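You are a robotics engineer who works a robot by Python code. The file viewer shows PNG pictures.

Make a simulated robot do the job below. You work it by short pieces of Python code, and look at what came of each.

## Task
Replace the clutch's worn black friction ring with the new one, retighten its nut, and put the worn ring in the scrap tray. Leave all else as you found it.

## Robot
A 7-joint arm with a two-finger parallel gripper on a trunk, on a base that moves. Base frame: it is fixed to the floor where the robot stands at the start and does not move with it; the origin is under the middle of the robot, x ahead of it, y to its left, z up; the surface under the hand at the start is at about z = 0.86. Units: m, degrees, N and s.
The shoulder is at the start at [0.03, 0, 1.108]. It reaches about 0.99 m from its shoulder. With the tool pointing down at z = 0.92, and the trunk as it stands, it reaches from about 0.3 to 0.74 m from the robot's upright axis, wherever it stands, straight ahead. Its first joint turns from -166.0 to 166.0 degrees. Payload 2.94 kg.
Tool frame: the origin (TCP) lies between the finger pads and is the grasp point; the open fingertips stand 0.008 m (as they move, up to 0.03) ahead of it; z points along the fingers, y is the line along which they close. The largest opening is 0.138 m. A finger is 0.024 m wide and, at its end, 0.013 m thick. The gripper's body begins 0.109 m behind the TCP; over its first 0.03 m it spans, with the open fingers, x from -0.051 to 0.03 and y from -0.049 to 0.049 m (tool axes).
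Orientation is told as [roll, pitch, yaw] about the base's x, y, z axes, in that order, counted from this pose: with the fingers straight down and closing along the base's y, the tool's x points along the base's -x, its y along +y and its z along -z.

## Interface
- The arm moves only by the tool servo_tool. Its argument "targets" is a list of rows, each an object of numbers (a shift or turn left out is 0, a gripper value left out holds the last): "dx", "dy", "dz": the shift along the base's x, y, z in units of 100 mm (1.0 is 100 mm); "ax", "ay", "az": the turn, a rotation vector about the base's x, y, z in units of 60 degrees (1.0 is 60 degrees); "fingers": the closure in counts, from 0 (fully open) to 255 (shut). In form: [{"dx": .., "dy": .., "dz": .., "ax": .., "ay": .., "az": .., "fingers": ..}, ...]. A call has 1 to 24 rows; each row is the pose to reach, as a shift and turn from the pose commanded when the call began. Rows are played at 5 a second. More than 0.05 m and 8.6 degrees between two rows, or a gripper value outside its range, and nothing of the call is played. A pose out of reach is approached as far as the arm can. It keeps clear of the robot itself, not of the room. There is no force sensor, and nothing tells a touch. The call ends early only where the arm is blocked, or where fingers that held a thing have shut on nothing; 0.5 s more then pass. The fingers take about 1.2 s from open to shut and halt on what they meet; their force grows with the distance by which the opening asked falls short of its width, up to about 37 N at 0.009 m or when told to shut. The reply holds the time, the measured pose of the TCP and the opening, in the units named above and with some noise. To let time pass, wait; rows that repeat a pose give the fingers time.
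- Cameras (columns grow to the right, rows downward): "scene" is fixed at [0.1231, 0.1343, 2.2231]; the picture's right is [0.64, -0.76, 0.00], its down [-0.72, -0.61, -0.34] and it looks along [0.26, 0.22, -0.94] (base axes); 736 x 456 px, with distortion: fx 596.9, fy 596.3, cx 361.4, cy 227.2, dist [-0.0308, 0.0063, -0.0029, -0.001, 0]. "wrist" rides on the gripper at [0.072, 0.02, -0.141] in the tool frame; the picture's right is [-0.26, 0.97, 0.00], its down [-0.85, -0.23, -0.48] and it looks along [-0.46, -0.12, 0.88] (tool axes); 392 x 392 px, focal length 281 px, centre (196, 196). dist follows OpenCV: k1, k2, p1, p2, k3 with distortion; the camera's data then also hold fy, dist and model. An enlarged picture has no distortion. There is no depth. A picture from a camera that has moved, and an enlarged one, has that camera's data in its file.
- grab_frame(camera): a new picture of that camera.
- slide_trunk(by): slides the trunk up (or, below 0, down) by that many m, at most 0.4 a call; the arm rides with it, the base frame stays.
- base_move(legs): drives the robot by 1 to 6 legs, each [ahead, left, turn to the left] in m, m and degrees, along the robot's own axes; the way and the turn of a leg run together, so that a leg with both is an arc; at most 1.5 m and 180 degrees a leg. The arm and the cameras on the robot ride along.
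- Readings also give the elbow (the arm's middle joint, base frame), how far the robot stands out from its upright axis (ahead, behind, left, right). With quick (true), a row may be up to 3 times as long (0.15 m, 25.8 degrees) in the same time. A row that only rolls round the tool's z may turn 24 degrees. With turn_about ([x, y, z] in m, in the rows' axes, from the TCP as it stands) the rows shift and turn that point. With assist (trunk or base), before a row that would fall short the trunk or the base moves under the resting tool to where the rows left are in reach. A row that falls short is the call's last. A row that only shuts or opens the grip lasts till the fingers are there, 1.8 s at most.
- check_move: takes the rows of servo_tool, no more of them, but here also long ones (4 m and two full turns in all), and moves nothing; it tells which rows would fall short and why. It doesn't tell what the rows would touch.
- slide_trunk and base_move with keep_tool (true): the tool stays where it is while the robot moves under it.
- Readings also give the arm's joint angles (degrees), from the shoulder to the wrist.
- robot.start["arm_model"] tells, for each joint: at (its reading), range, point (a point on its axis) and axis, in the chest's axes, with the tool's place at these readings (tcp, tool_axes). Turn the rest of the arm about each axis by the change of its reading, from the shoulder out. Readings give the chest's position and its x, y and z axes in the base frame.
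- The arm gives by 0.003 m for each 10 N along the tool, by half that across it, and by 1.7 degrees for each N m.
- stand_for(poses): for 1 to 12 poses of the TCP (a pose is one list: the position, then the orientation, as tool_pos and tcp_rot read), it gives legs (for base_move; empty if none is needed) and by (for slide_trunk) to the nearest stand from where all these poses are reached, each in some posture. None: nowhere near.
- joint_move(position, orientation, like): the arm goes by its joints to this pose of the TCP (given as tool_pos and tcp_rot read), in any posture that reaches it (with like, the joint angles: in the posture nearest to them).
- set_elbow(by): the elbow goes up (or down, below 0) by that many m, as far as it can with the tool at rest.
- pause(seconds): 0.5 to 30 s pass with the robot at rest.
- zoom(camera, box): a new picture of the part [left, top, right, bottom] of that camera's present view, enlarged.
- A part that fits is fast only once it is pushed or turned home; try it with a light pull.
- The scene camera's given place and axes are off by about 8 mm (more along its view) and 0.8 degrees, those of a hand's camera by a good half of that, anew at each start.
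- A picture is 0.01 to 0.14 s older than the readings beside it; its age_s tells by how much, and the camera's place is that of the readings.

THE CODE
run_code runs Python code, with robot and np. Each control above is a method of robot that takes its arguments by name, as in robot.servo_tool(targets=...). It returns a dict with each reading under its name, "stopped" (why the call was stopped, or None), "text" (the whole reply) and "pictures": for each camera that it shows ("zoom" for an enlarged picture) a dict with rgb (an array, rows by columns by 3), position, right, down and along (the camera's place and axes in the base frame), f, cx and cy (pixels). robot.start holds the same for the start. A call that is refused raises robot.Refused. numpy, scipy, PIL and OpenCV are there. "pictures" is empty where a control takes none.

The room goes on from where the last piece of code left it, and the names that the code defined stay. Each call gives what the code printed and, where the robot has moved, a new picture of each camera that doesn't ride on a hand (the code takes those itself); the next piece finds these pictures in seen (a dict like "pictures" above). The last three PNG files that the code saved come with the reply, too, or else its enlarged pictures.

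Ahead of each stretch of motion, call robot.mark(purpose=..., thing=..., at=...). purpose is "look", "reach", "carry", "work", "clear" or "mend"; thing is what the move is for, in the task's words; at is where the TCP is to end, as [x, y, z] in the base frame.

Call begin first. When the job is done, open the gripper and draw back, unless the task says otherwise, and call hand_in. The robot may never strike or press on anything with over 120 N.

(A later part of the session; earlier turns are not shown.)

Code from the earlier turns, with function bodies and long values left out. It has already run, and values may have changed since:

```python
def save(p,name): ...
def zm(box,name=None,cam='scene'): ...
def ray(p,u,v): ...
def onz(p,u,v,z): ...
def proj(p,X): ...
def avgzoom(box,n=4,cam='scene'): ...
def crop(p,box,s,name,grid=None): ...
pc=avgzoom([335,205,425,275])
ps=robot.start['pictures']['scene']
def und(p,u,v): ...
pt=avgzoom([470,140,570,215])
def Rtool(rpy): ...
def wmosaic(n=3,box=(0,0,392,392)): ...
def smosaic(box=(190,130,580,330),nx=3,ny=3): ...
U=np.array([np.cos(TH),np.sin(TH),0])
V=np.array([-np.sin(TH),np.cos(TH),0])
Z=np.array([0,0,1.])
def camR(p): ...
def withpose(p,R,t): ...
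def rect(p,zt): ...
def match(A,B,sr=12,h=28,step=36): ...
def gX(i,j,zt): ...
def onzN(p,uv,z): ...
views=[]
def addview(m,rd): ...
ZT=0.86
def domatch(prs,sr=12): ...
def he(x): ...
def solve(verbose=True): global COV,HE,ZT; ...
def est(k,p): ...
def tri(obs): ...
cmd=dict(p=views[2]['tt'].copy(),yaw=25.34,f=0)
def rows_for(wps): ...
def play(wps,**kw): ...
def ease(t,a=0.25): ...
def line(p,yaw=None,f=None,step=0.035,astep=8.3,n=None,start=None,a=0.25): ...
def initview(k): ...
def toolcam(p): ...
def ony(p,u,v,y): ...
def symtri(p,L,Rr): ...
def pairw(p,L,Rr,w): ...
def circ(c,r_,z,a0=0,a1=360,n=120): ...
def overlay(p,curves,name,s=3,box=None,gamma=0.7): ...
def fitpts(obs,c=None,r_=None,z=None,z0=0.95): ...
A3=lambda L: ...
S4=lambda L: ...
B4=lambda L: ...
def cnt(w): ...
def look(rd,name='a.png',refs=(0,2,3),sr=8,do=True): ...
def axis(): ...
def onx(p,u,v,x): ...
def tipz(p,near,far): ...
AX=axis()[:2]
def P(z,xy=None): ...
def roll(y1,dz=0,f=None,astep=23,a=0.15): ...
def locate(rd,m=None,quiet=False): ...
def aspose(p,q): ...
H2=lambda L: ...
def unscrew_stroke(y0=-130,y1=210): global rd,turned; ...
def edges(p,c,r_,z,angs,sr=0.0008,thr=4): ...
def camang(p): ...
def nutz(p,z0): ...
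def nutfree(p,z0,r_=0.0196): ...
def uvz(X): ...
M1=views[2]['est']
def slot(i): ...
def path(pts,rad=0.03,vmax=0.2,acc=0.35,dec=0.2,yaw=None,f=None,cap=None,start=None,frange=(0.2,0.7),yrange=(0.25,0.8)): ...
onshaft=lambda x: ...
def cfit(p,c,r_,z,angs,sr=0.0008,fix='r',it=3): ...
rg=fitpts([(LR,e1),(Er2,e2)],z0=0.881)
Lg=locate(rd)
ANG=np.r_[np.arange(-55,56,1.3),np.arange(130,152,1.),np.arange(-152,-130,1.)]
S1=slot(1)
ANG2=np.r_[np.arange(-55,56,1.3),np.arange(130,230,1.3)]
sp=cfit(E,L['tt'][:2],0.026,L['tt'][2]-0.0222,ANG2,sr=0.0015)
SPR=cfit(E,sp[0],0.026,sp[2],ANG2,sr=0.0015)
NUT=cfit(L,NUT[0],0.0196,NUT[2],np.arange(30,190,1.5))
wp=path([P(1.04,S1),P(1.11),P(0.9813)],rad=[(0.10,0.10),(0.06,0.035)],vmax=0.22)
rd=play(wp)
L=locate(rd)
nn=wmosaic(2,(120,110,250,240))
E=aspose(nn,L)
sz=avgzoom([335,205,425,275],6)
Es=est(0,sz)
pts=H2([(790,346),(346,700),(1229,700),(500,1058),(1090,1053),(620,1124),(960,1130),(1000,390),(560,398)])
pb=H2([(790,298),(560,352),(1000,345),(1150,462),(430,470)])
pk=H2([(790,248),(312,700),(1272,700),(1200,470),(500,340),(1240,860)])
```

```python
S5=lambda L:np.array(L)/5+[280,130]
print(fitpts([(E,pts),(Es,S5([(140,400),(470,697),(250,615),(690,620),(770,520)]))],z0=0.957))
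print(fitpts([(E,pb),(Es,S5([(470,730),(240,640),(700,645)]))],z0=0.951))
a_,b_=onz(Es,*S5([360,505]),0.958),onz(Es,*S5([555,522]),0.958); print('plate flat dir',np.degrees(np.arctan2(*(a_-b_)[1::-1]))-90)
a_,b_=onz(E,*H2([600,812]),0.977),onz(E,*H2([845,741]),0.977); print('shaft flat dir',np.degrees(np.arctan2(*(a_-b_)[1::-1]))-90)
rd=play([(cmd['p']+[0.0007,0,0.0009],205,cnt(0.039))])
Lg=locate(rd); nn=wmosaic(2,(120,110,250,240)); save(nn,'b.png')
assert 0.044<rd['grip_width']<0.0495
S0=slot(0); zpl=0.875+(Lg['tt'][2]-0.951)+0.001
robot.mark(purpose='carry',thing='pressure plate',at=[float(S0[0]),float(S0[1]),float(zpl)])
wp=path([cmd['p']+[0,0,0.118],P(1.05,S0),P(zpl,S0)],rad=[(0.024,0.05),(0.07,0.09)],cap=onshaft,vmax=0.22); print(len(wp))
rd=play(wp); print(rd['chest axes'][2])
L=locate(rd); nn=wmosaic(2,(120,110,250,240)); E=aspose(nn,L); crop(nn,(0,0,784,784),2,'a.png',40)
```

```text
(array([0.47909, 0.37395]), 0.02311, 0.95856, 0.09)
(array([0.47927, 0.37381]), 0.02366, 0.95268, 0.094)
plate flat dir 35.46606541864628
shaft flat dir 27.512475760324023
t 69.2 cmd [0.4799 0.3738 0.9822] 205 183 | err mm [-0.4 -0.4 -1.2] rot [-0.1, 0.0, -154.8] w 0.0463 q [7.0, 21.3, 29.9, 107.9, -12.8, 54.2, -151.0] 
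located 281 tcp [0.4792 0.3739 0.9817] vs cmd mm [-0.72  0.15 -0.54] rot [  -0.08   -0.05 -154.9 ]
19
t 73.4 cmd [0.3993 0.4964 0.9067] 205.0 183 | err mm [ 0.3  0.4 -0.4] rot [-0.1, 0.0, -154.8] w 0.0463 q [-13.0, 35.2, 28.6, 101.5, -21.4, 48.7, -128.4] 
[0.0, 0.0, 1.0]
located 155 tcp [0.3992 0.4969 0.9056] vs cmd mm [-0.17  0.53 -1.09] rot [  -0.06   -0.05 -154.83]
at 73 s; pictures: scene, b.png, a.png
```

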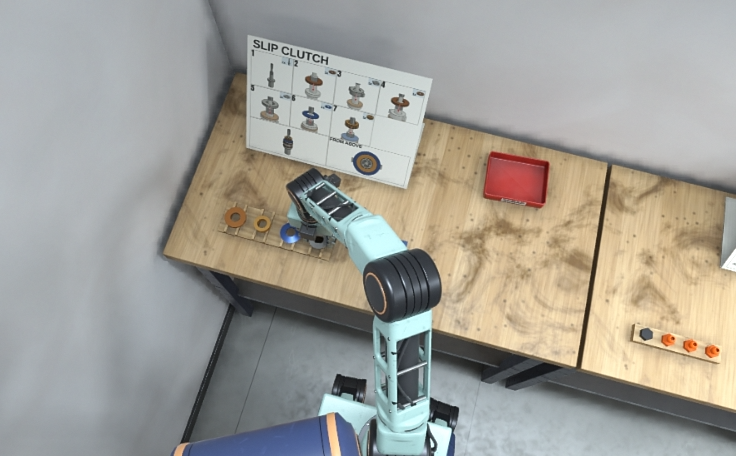

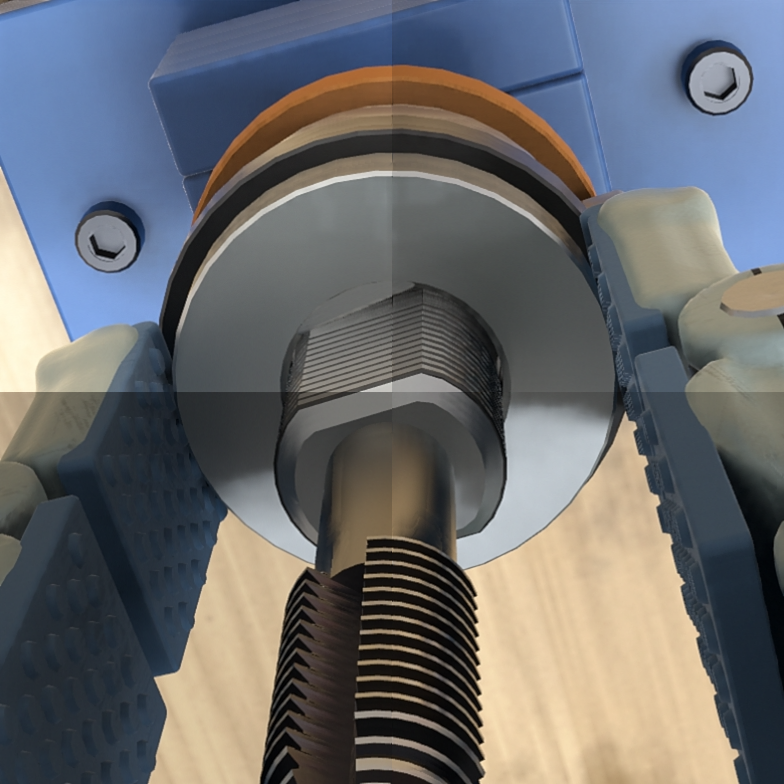

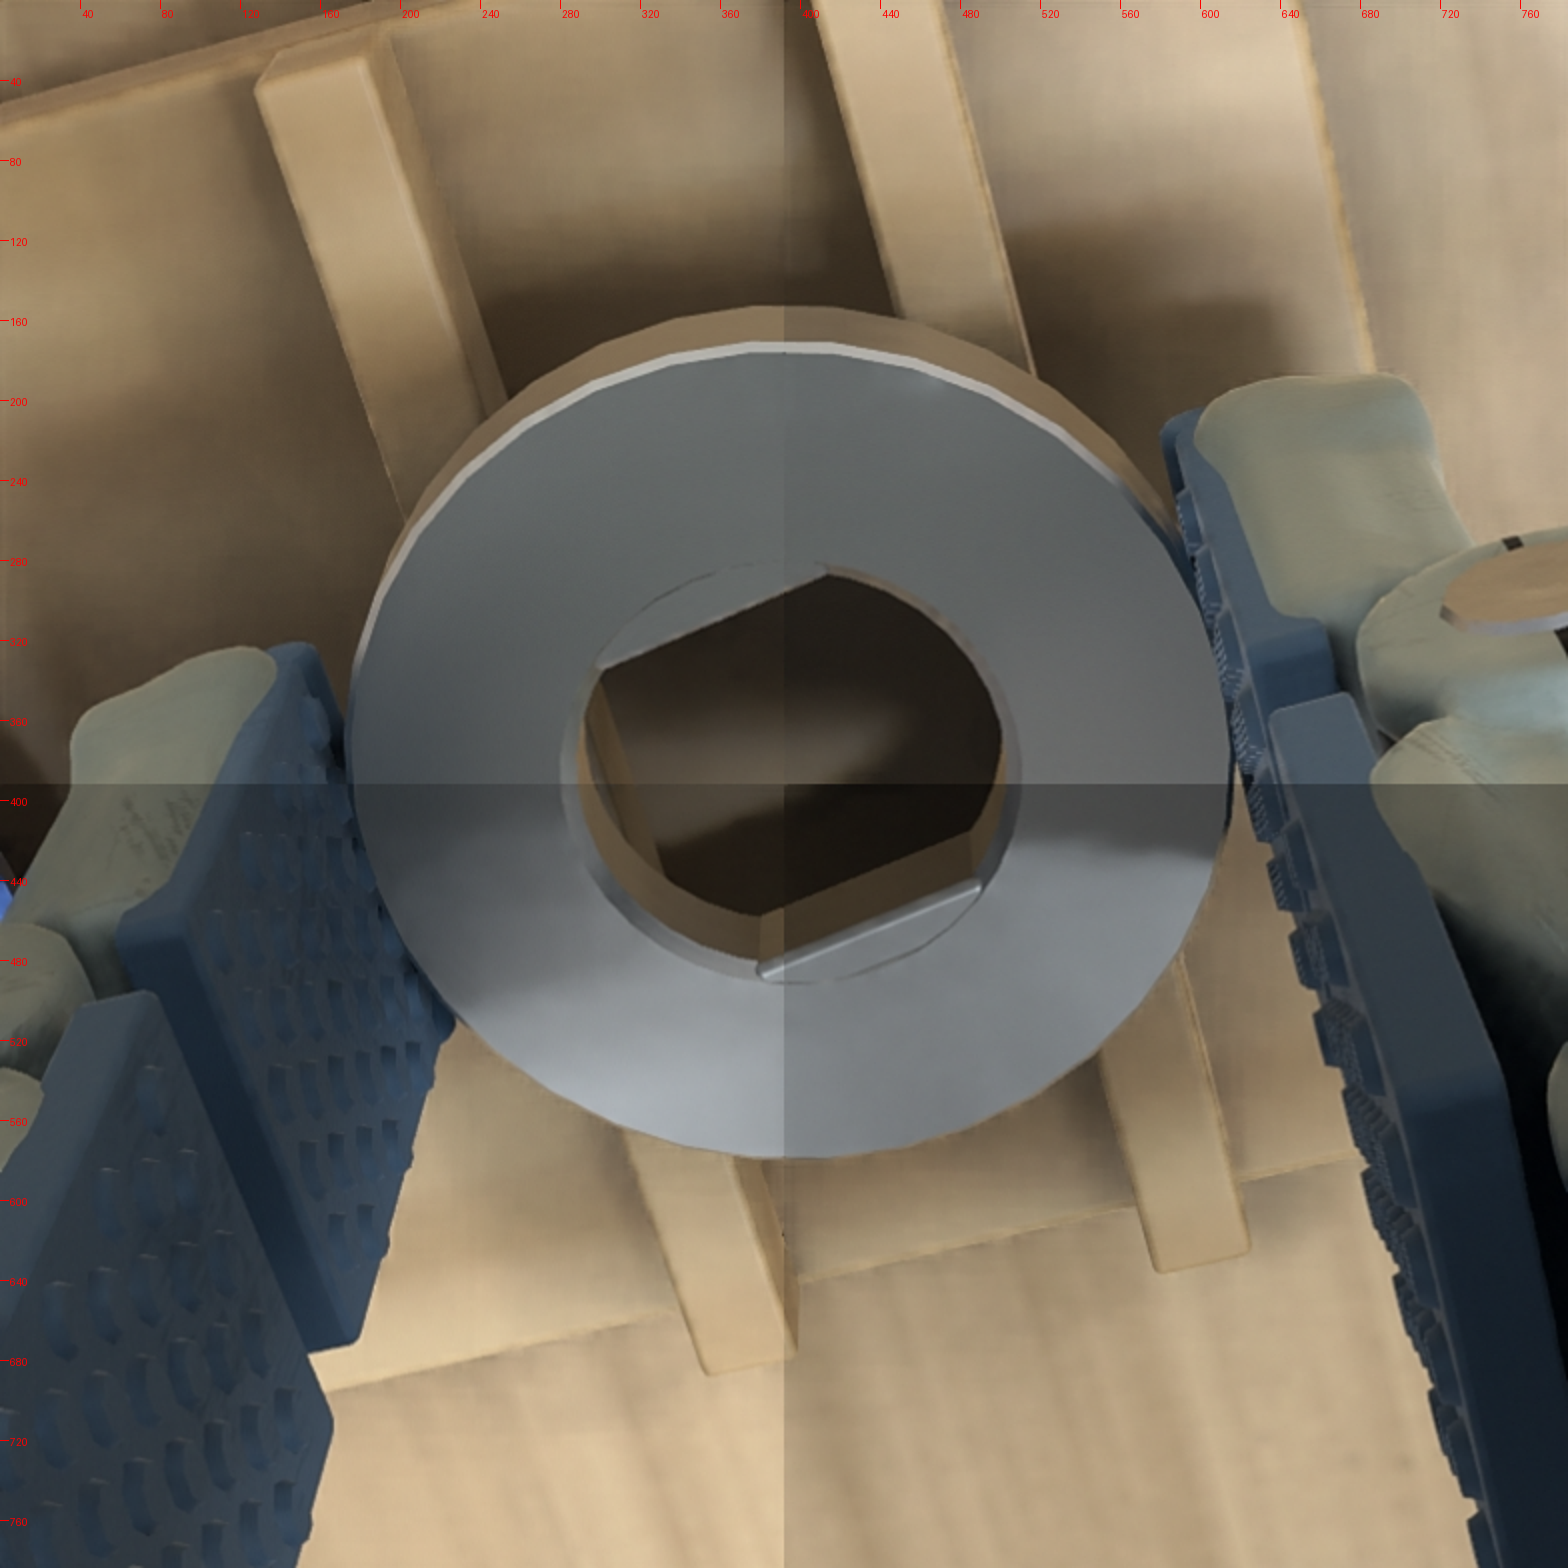

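```python
robot.mark(purpose='clear',thing='pressure plate',at=[float(S0[0]),float(S0[1]),0.905])
pp=cmd['p']-[0,0,0.0014]
rd=play([(pp,205,cmd['f']),(pp,205,cnt(0.055))])
L=locate(rd); nn=wmosaic(2,(120,110,250,240)); E=aspose(nn,L); save(nn,'b.png'); Lplr=L; Eplr=E
PLT=cfit(E,L['tt'][:2],0.0231,0.8812,ANG2,sr=0.0008); print('plate',PLT)
robot.mark(purpose='reach',thing='worn black friction ring',at=[float(AX[0]),float(AX[1]),0.974])
wp=path([P(1.07,S0),P(1.11),P(0.974)+[0.0005,0,0]],rad=[(0.10,0.07),(0.05,0.035)],vmax=0.22,f=cnt(0.064)); print(len(wp))
rd=play(wp)
L=locate(rd); nn=wmosaic(2,(120,110,250,240)); E=aspose(nn,L); crop(nn,(0,0,784,784),2,'a.png',40)
Et=est(0,pt)
for uv in [(190,70),(545,130),(520,390),(150,322)]: print('tray',uvz(onz(Et,*uv,0.90)))
print(tri([(Et,156,322),(M1,292,1246),(views[1]['est'],1072,1242)]),tri([(Et,192,71),(M1,411,1395),(views[1]['est'],1212,1353)]),tri([(Et,513,163),(M1,183,1408)]))
```

```text
t 74.0 cmd [0.3993 0.4964 0.9053] 205 154 | err mm [ 0.7 -0.3 -0.4] rot [-0.1, 0.0, -154.8] w 0.0546 q [-13.0, 35.3, 28.5, 101.6, -21.4, 48.6, -128.4] 
located 155 tcp [0.3993 0.4968 0.9045] vs cmd mm [-0.03  0.47 -0.72] rot [  -0.08   -0.06 -154.87]
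plate (array([0.40035, 0.49673]), 0.0231, 0.88419, 0.039)
14
t 77.2 cmd [0.4797 0.3738 0.974 ] 205.0 137 | err mm [ 0.7 -0.9 -0.5] rot [0.0, 0.0, -154.8] w 0.0621 q [6.7, 22.2, 29.6, 108.3, -13.5, 53.0, -150.5] 
located 258 tcp [0.4805 0.3742 0.9732] vs cmd mm [ 0.74  0.43 -0.78] rot [  -0.01    0.01 -154.88]
tray [ 0.9003 -0.0643  0.9   ]
tray [ 0.9128 -0.2089  0.9   ]
tray [ 0.7973 -0.2185  0.9   ]
tray [ 0.7862 -0.0713  0.9   ]
(array([0.74931851, 0.26667036, 0.88897127]), [array([0.4, 0.5]), array([-0. ,  0.7]), array([ 0.3, -0.6])]) (array([0.84970464, 0.32259277, 0.88781433]), [array([0.6, 0.9]), array([ 0.8, -0.6]), array([0.5, 1. ])]) (array([0.91409507, 0.19953089, 0.86691381]), [array([-0., -0.]), array([-0., -0.])])
at 77 s; pictures: scene, b.png, a.png
```

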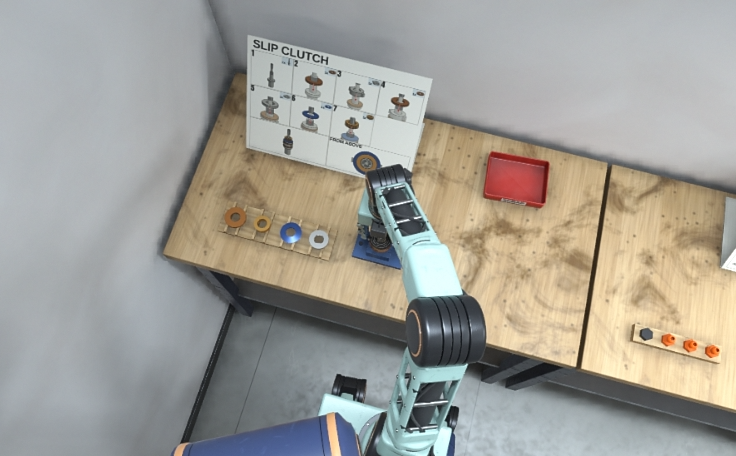

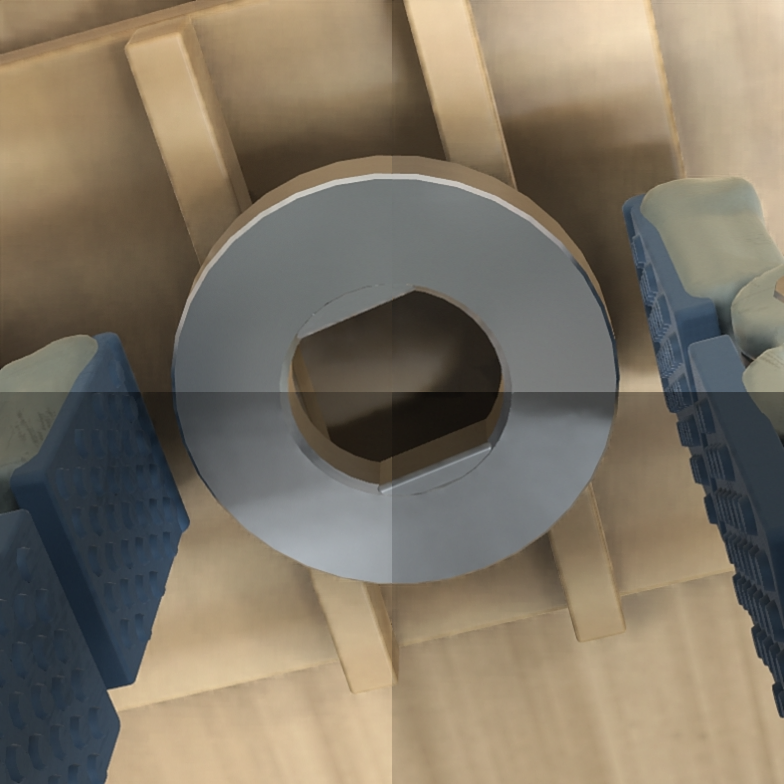

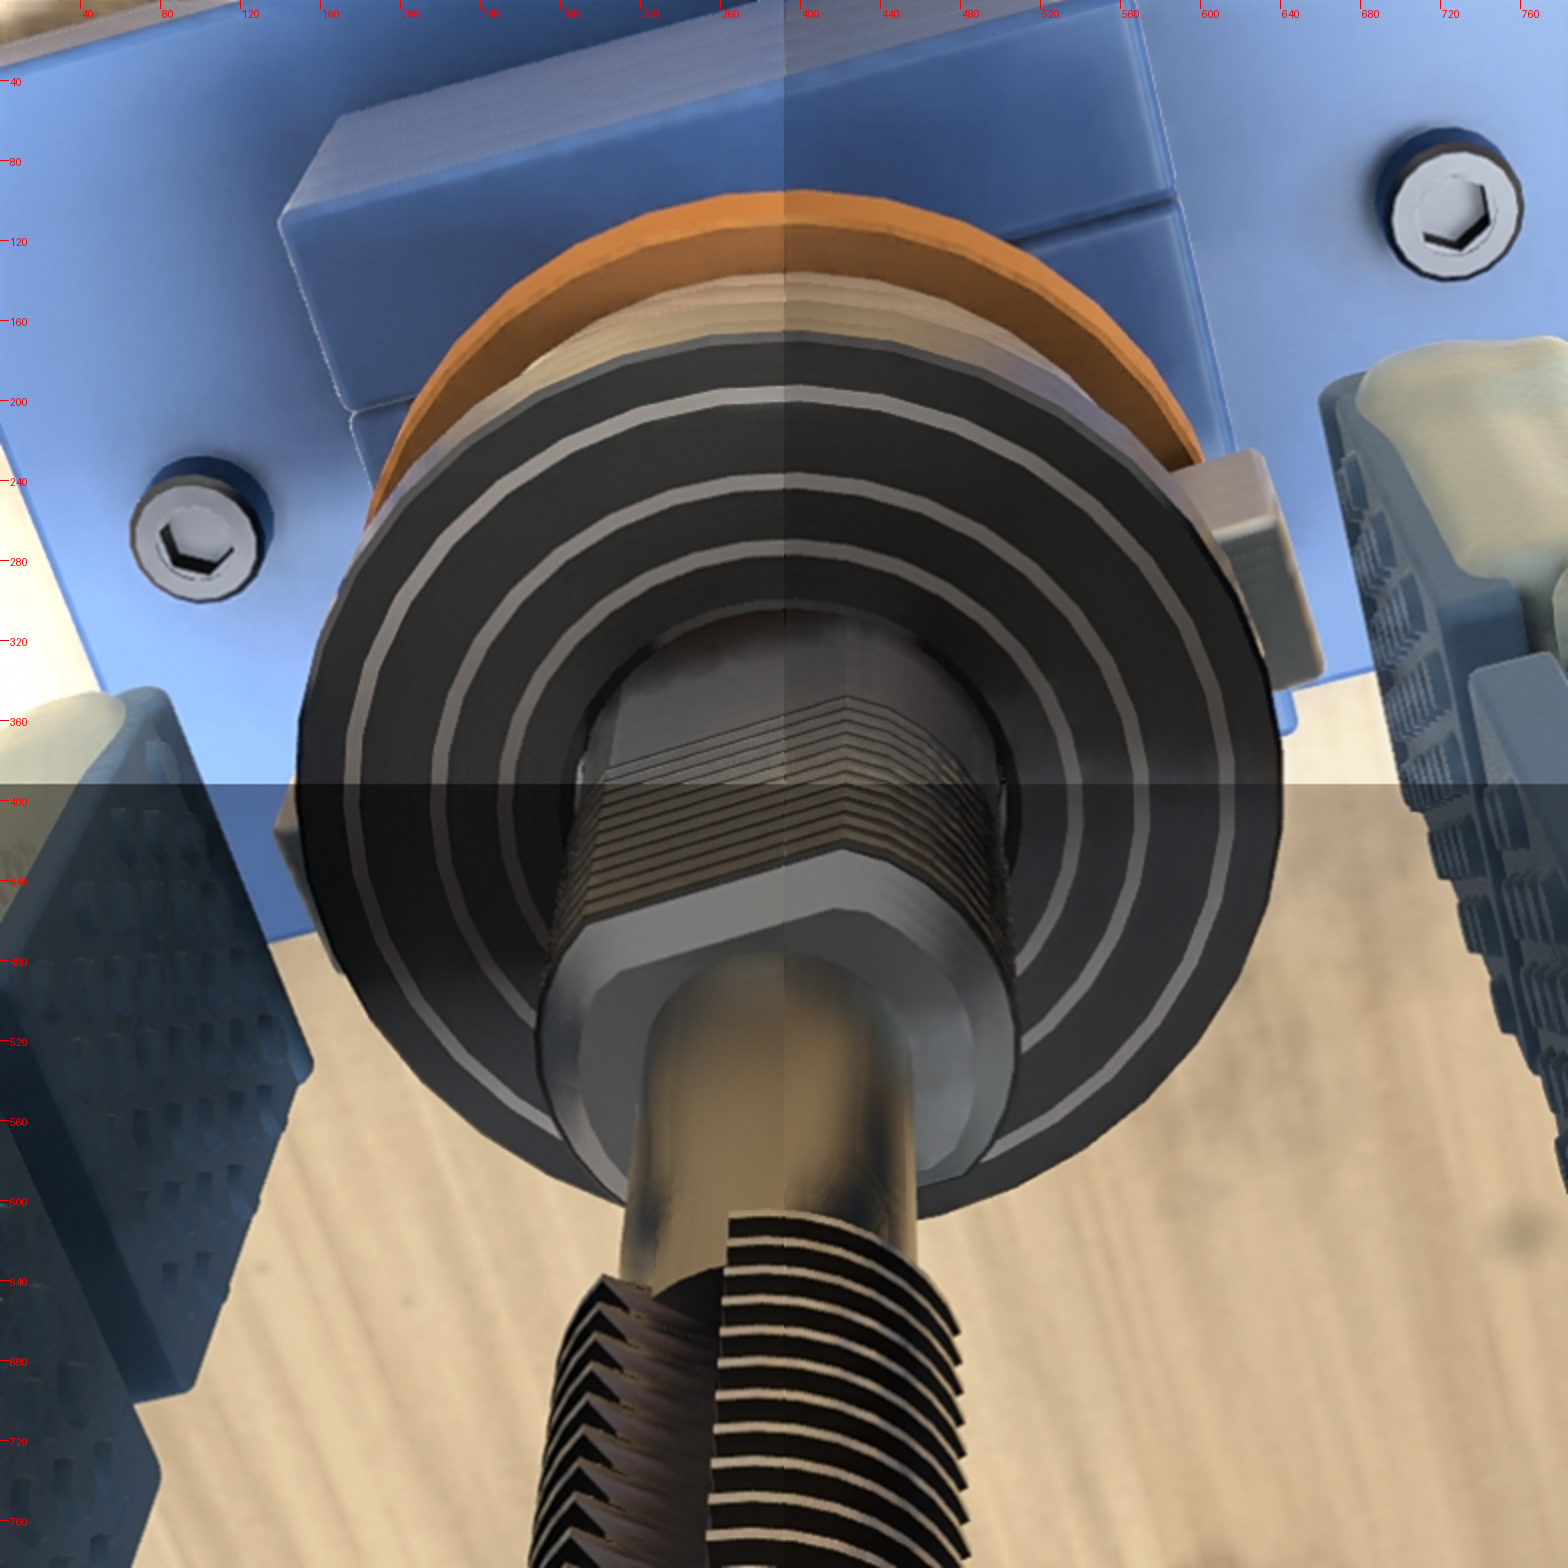

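```python
print(cfit(E,AX,0.026,0.951,np.r_[np.arange(55,70,1.),np.arange(-70,-55,1.),np.arange(95,155,1.),np.arange(-155,-110,1.)]))
TC=np.array([onz(Et,*uv,0.889) for uv in [(188,66),(550,128),(522,391),(147,324)]]); print([uvz(x) for x in TC],uvz(TC.mean(0)))
TR=(0.848*U-0.135*V)[:2]
p1=cmd['p']+[-0.0012,-0.0004,0]
wp=path([p1+[0,0,0.125],P(1.0,TR),P(0.894,TR)],rad=[(0.026,0.06),(0.12,0.065)],cap=onshaft,vmax=0.235,yaw=175,start=(p1,205,cnt(0.044)),yrange=(0.2,0.7)); print(len(wp))
print(robot.check_move(targets=rows_for(wp))['text'])
```

```text
(array([0.47883, 0.37379]), 0.026, 0.9508, 0.032)
[array([ 0.9079, -0.0642,  0.889 ]), array([ 0.9205, -0.213 ,  0.889 ]), array([ 0.8023, -0.2217,  0.889 ]), array([ 0.7901, -0.0715,  0.889 ])] [ 0.8552 -0.1426  0.889 ]
25
Traceback (most recent call last):
  File "code33", line 6, in <module>
    print(robot.check_move(targets=rows_for(wp))['text'])
          ~~~~~~~~~~~~~~~~^^^^^^^^^^^^^^^^^^^^^^
Refused: the rows must be a list of 1 to 24 entries
at 77 s; pictures: none, as the robot has not moved
```

```python
onshaft2=lambda x: 0.24 if (np.linalg.norm(x[:2]-AX)>0.003 or x[2]>1.065) else (0.09 if x[2]>1.008 else 0.04)
wp=path([p1+[0,0,0.122],P(1.0,TR),P(0.894,TR)],rad=[(0.026,0.06),(0.12,0.065)],cap=onshaft2,vmax=0.24,yaw=175,start=(p1,205,cnt(0.044)),yrange=(0.2,0.7)); print(len(wp))
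print(robot.check_move(targets=rows_for(wp))['text']); print(np.diff([w_[1] for w_ in wp]).round(1))
```

```text
22
every row is in reach
[ 0.   0.   0.   0.   0.   0.   0.   0.  -1.3 -5.3 -6.5 -6.5 -6.5 -3.6
 -0.3  0.   0.   0.   0.   0.   0. ]
at 77 s; pictures: scene
```

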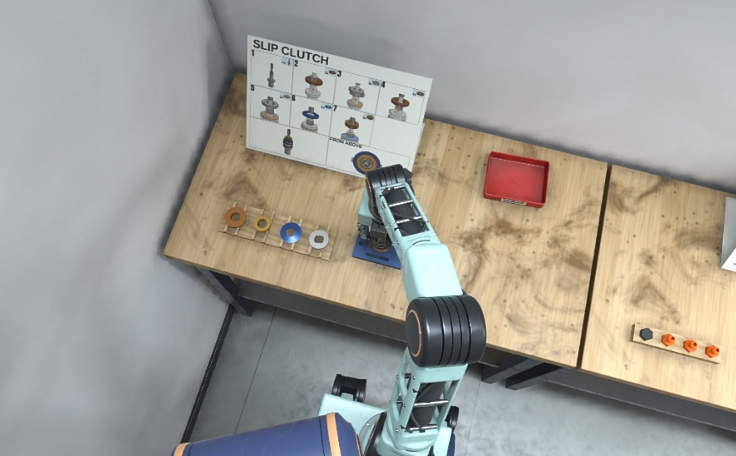

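```python
rd=play([(p1,205,cnt(0.044))])
Lg=locate(rd)
assert 0.048<rd['grip_width']<0.054
robot.mark(purpose='carry',thing='worn black friction ring',at=[float(TR[0]),float(TR[1]),0.894])
rd=play(wp); print(rd['text'])
L=locate(rd); save(L,'a.png')
sz=avgzoom([335,205,425,275],6); Es=est(0,sz); crop(sz,(270,100,480,330),4,'b.png',20)
```

```text
t 78.1 cmd [0.4785 0.3734 0.974 ] 205 174 | err mm [-1.3  0.2  0. ] rot [0.0, 0.0, -154.8] w 0.0517 q [6.7, 22.1, 29.7, 108.4, -13.5, 52.9, -150.4] 
located 260 tcp [0.4791 0.3743 0.9732] vs cmd mm [ 0.63  0.95 -0.77] rot [  -0.02    0.02 -154.88]
t 83.0 cmd [0.8256 0.236  0.894 ] 175.0 174 | err mm [-1.1 -0.   1. ] rot [0.1, 0.1, 175.2] w 0.0517 q [15.5, 68.4, 14.9, 35.0, -14.3, 77.5, -156.8] 
clock: 83.0
tool_pos: [0.8245, 0.236, 0.895]
tcp_rot: [0.1, 0.1, 175.2]
grip_width: 0.0517
joint angles: [15.5, 68.4, 14.9, 35.0, -14.3, 77.5, -156.8]
elbow: [0.4925, 0.1313, 1.2085]
joints allow a turn about the tool's z of: [340.0, -20.0]
trunk travel left (down, up): [-0.328, 0.126]
robot x, y, heading: [0.1209, 0.053, 25.0]
stands out: [0.787, 0.283, 0.285, 0.283]
chest position: [0.125, 0.0527, 1.1078]
chest axes: [[0.9042, 0.427, 0.0], [-0.427, 0.9042, 0.0], [0.0, 0.0, 1.0]]
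located 145 tcp [0.8261 0.2368 0.8938] vs cmd mm [ 0.54  0.75 -0.22] rot [  0.07   0.08 175.25]
at 83 s; pictures: scene, a.png, b.png
```

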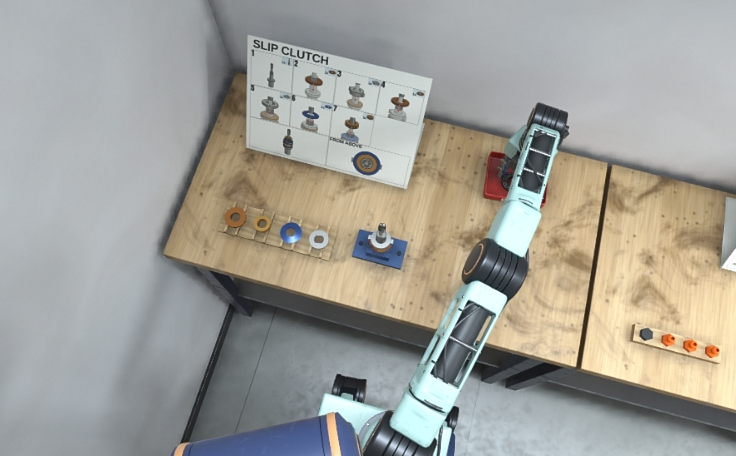

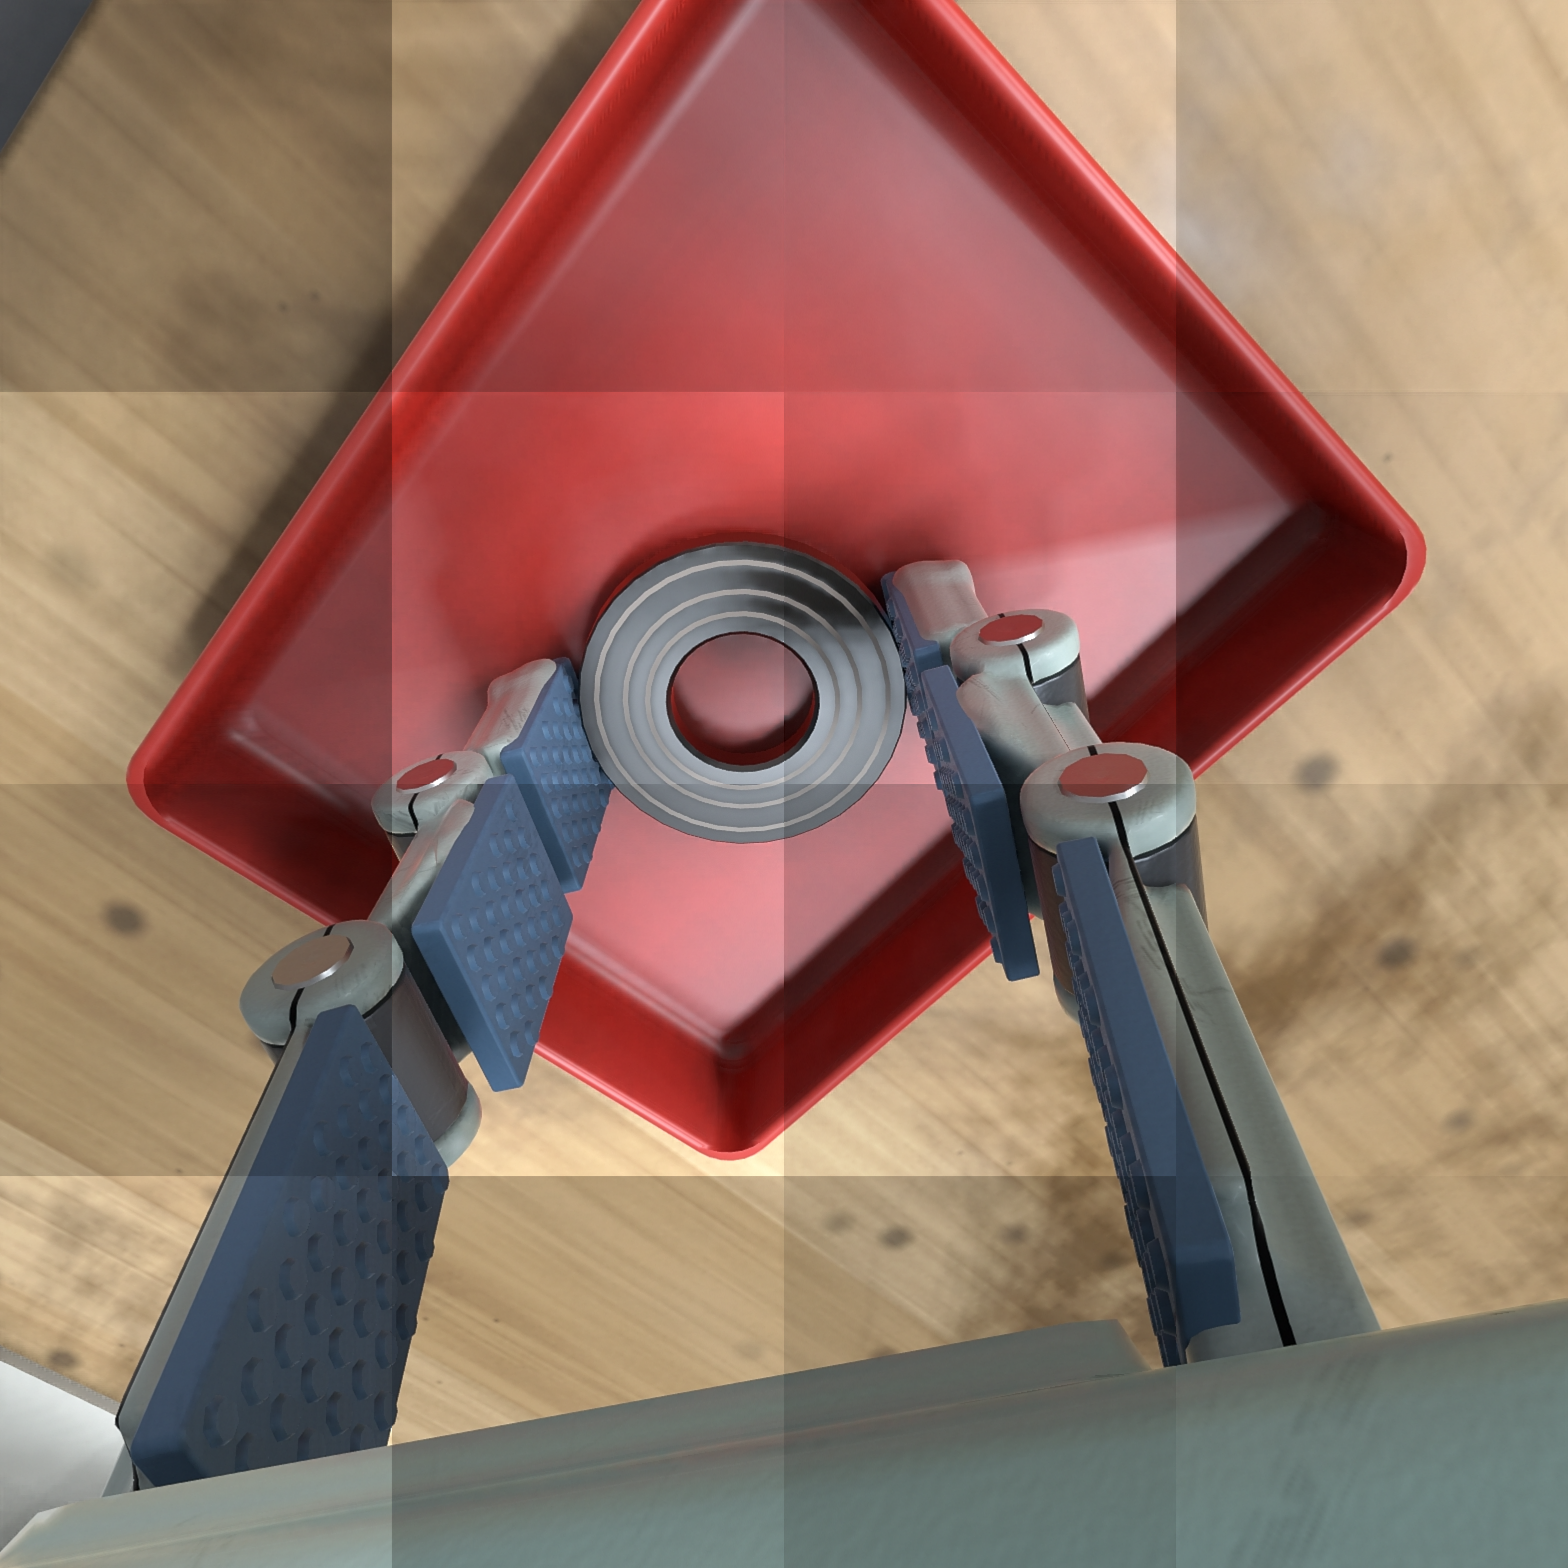

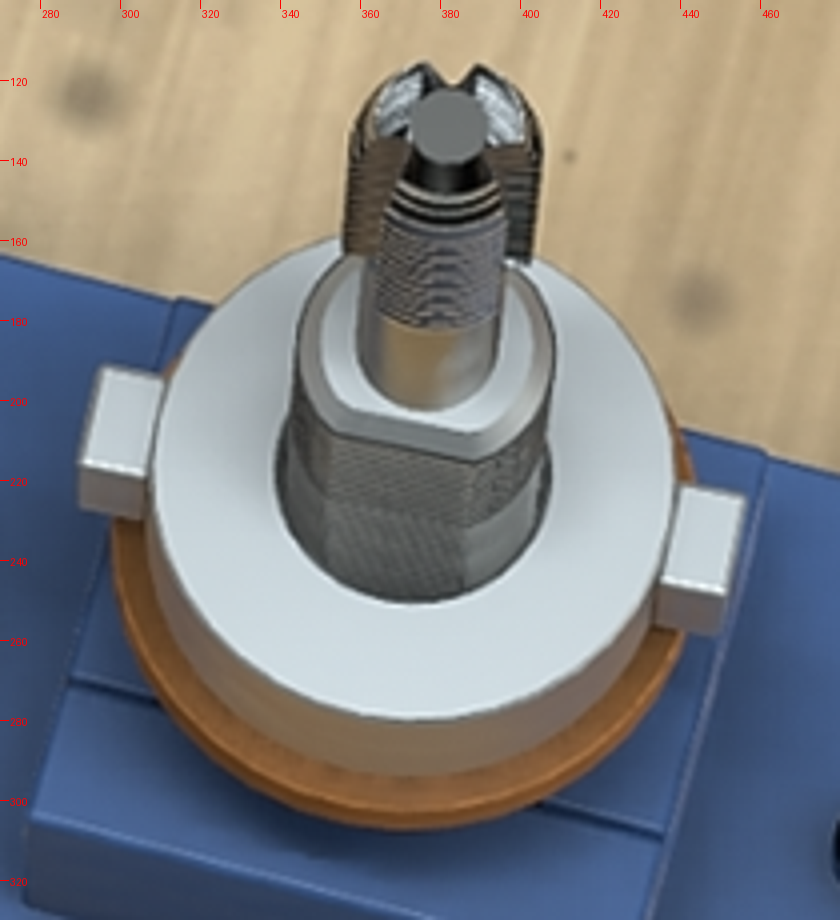

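```python
robot.mark(purpose='clear',thing='worn black friction ring',at=[float(TR[0]),float(TR[1]),0.8925])
pp=cmd['p']-[0,0,0.0016]
rd=play([(pp,175,cmd['f']),(pp,175,cnt(0.061))])
ES=est(0,ps); bl=onz(ES,*und(ps,247,148),ZT); br=onz(ES,*und(ps,407,189),ZT); d=ray(ES,*und(ps,248,36)); tl=ES['position']+d*((bl-ES['position'])@V)/(d@V)
print('board',uvz(bl),uvz(br),uvz(tl))
RG=rg[0]
wp=path([P(0.99,TR),0.58*U+0.11*V+1.135*Z,P(1.0,RG),P(0.9032,RG)],rad=[(0.065,0.12),(0.15,0.15),(0.12,0.07)],vmax=0.245,acc=0.45,dec=0.25,yaw=205,yrange=(0.25,0.75)); print(len(wp))
for w_ in wp: print(uvz(w_[0]),round(w_[1]))
print(robot.check_move(targets=rows_for(wp))['text'])
```

```text
t 83.7 cmd [0.8256 0.236  0.8924] 175 142 | err mm [0.3 0.9 1.4] rot [0.0, 0.1, 174.7] w 0.0607 q [15.5, 68.2, 14.9, 35.7, -14.2, 77.0, -156.1] 
board [0.7635 0.533  0.8593] [0.764  0.1123 0.8593] [0.9111 0.533  1.1226]
23
[ 0.848  -0.135   0.9018] 175
[ 0.8479 -0.1349  0.9284] 175
[ 0.8375 -0.1254  0.9687] 175
[ 0.8122 -0.1023  1.0019] 175
[ 0.7814 -0.0741  1.0254] 175
[ 0.7487 -0.0442  1.0437] 175
[ 0.7158 -0.0142  1.0615] 176
[0.683  0.0159 1.0793] 178
[0.6515 0.0484 1.0949] 182
[0.6239 0.0862 1.1051] 186
[0.602  0.1286 1.1087] 190
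[0.5869 0.1739 1.105 ] 194
[0.5788 0.22   1.095 ] 198
[0.5764 0.2654 1.08  ] 202
[0.5754 0.3106 1.064 ] 204
[0.5744 0.3558 1.0481] 205
[0.5733 0.4008 1.0314] 205
[0.5724 0.443  1.0089] 205
[0.5716 0.475  0.9793] 205
[0.5713 0.4896 0.9485] 205
[0.5712 0.4917 0.9239] 205
[0.5712 0.4917 0.9088] 205
[0.5712 0.4917 0.9032] 205
every row is in reach
at 84 s; pictures: scene
```

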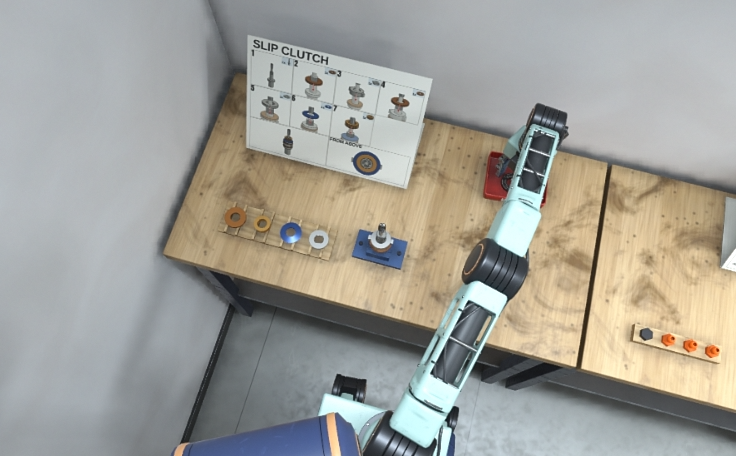

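```python
robot.mark(purpose='reach',thing='new friction ring',at=[float(RG[0]),float(RG[1]),0.903])
rd=play(wp)
L=locate(rd); nn=wmosaic(2,(120,110,250,240)); E=aspose(nn,L); crop(nn,(0,0,784,784),2,'a.png',40)
rg2=cfit(E,RG,0.026,0.8808,ANG2,sr=0.0006); print(rg2,RG)
p_=zm([470,140,570,215],'b.png')
```

```text
t 88.7 cmd [0.3099 0.687  0.9032] 205.0 142 | err mm [-0.7 -1.6 -0.2] rot [-0.1, 0.1, -155.0] w 0.0607 q [-35.8, 56.4, 29.3, 62.3, -26.2, 67.2, -116.0] 
located 59 tcp [0.308  0.6864 0.9022] vs cmd mm [-1.95 -0.61 -0.98] rot [  -0.03    0.04 -154.94]
(array([0.30983, 0.68698]), 0.026, 0.88075, 0.033) [0.30992 0.68703]
at 89 s; pictures: scene, a.png, b.png
```

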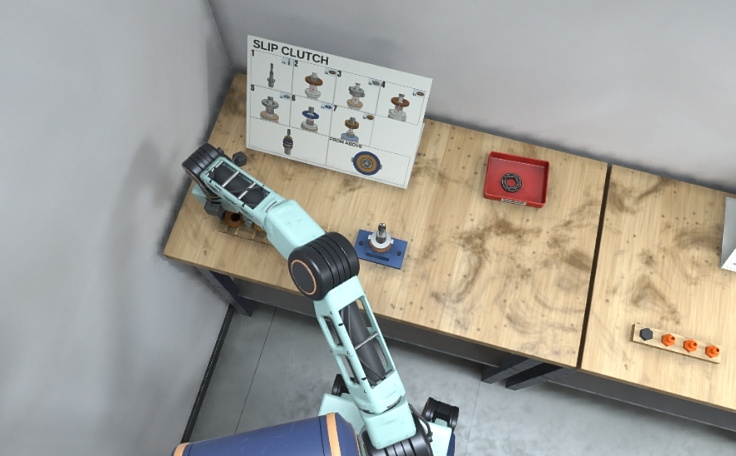

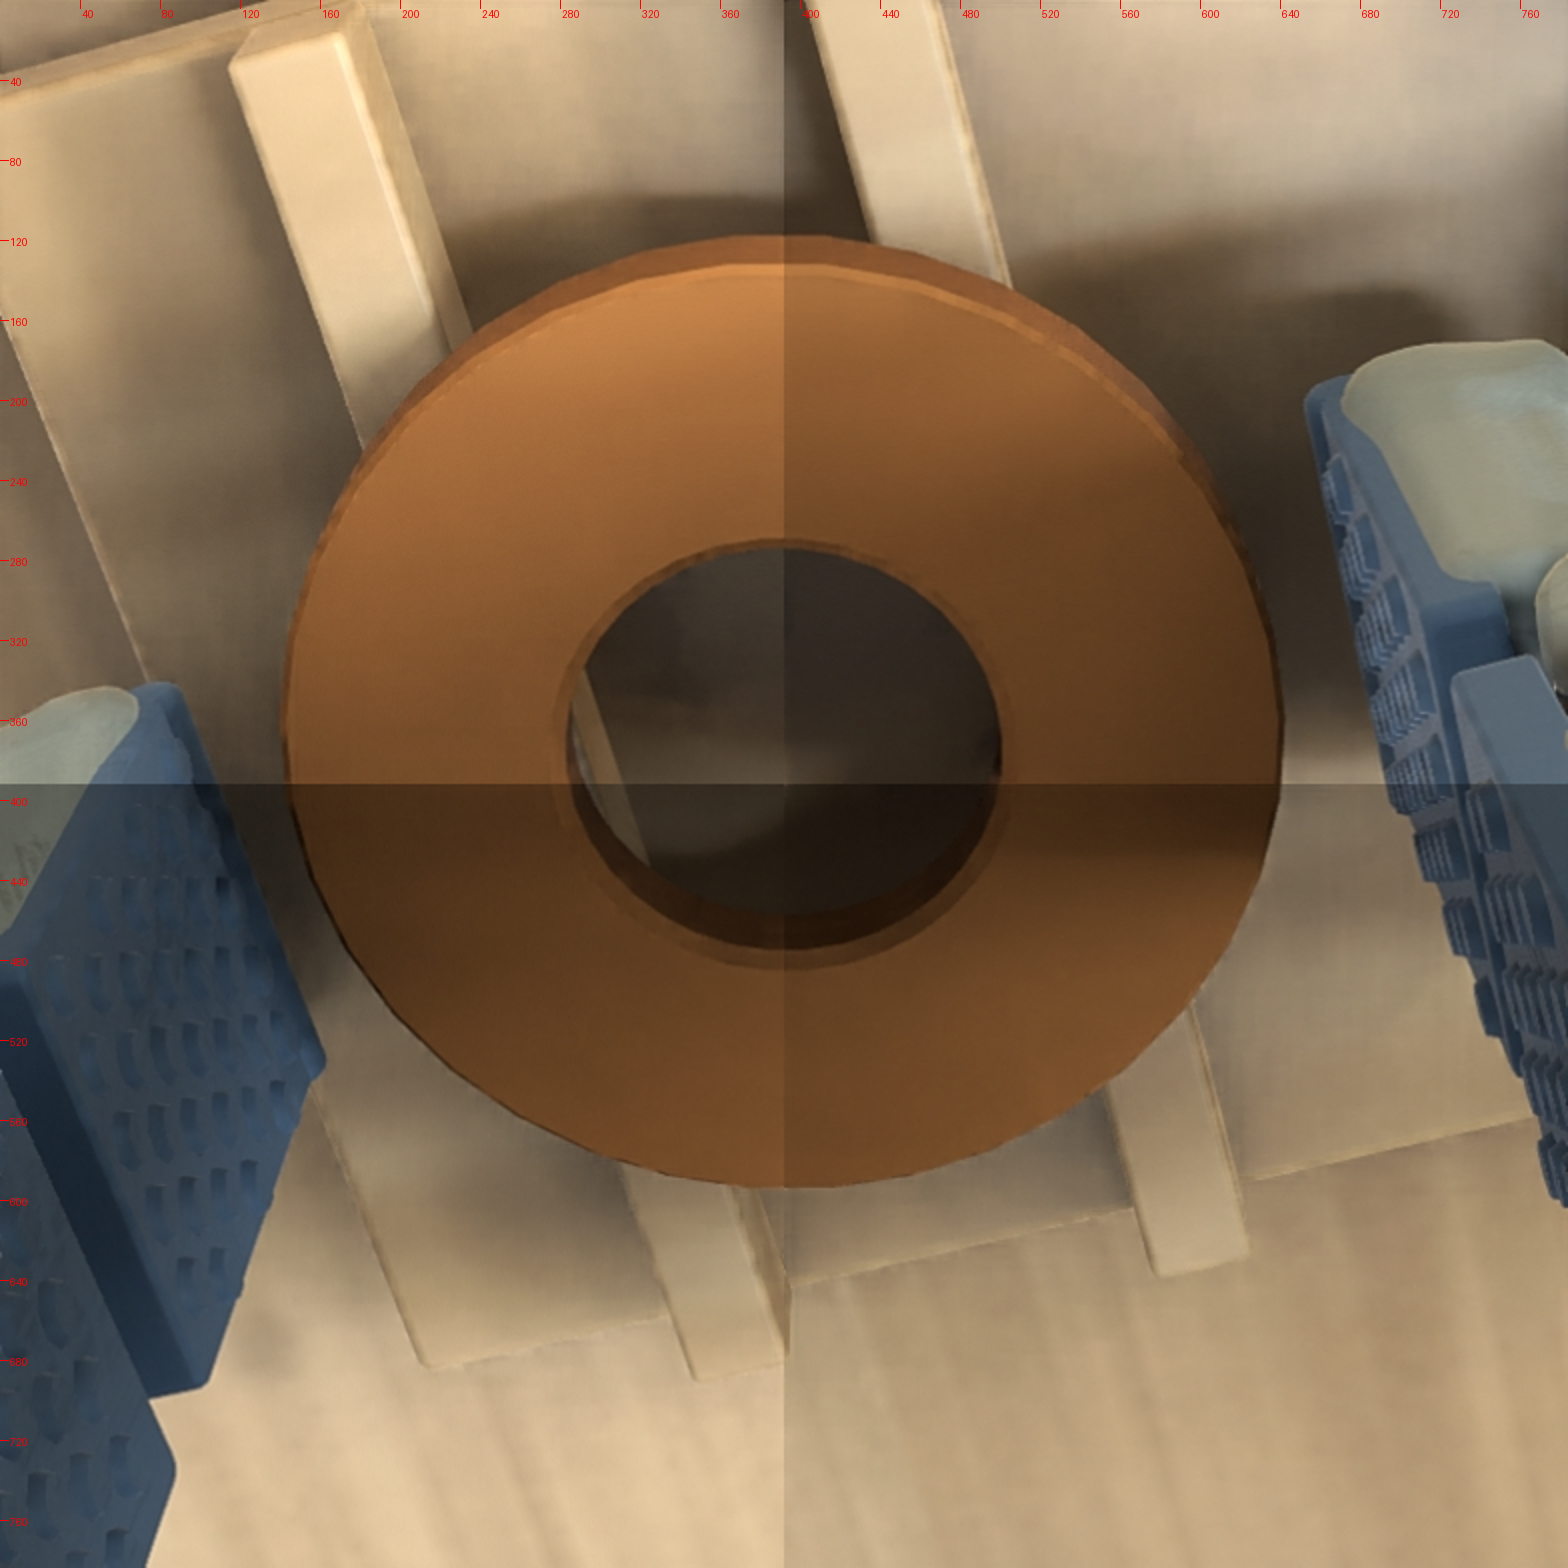

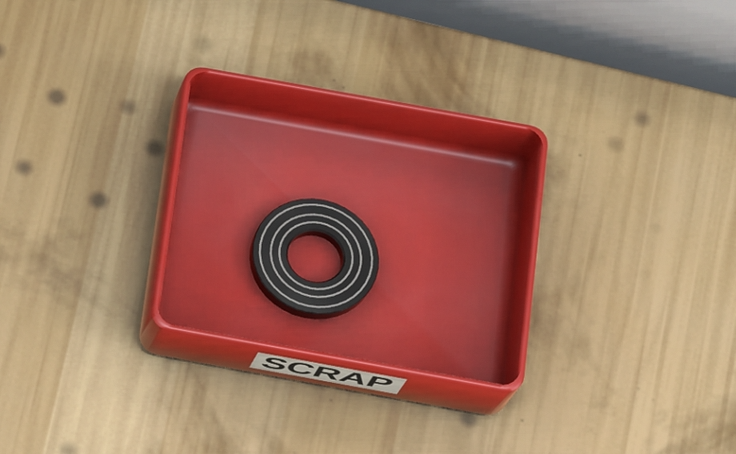

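```python
pp=cmd['p']+[0.0018,0.0006,0.0005]
rd=play([(pp,205,cmd['f']),(pp,205,cnt(0.044))])
Lg=locate(rd); nn=wmosaic(2,(120,110,250,240)); E=aspose(nn,Lg)
g_=cfit(E,RG,0.026,0.8808,ANG2,sr=0.0007)
def intool(L,c): return L['Rt'].T@(np.r_[c[0],c[2]]-L['tt'])
held=intool(Lg,g_); print(g_,held*1e3)
assert 0.048<rd['grip_width']<0.054
def tcp_for(held,yaw,ztop): return np.r_[AX,ztop]-Rtool([0,0,yaw])@held
entering=lambda x: 0.24 if (np.linalg.norm(x[:2]-AX)>0.003) else 0.07
T=tcp_for(held,205,0.990)
robot.mark(purpose='carry',thing='new friction ring',at=[float(T[0]),float(T[1]),0.974])
wp=path([cmd['p']+[0,0,0.13],P(1.115,T),T],rad=[(0.10,0.14),(0.09,0.038)],cap=entering,vmax=0.24); print(len(wp))
rd=play(wp)
L=locate(rd); nn=wmosaic(2,(120,110,250,240)); E=aspose(nn,L); crop(nn,(0,0,784,784),2,'a.png',40)
X=L['tt']+L['Rt']@held; g2=cfit(E,X[:2],0.026,X[2],ANG,sr=0.0006); print('pred',(X[:2]-AX)*1e3,X[2],'fit',(g2[0]-AX)*1e3,g2)
print(proj(E,axis())*2)
```

```text
t 89.5 cmd [0.3117 0.6876 0.9037] 205 174 | err mm [-2.2 -0.6 -2. ] rot [-0.1, 0.1, -155.1] w 0.052 q [-35.9, 56.7, 29.3, 61.7, -26.2, 67.5, -116.2] 
located 56 tcp [0.3098 0.6878 0.9025] vs cmd mm [-1.96  0.17 -1.16] rot [  -0.08    0.06 -154.95]
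(array([0.30929, 0.68745]), 0.026, 0.88087, 0.027) [-0.59493144  0.14519422 21.66615009]
20
t 93.9 cmd [0.4797 0.3742 1.0117] 205.0 174 | err mm [ 0.7 -0.3 -0.8] rot [-0.1, 0.1, -155.1] w 0.052 q [6.9, 18.9, 29.6, 105.7, -10.8, 58.1, -152.7] 
located 345 tcp [0.48   0.3742 1.0106] vs cmd mm [ 0.28  0.08 -1.08] rot [  -0.06   -0.02 -154.93]
pred [0.26756302 0.09317751] 0.9889170781544435 fit [-0.64651856  0.05312233] (array([0.47856, 0.37383]), 0.026, 0.98759, 0.045)
[[ 773.16416865 1269.24755251]]
at 94 s; pictures: scene, a.png
```

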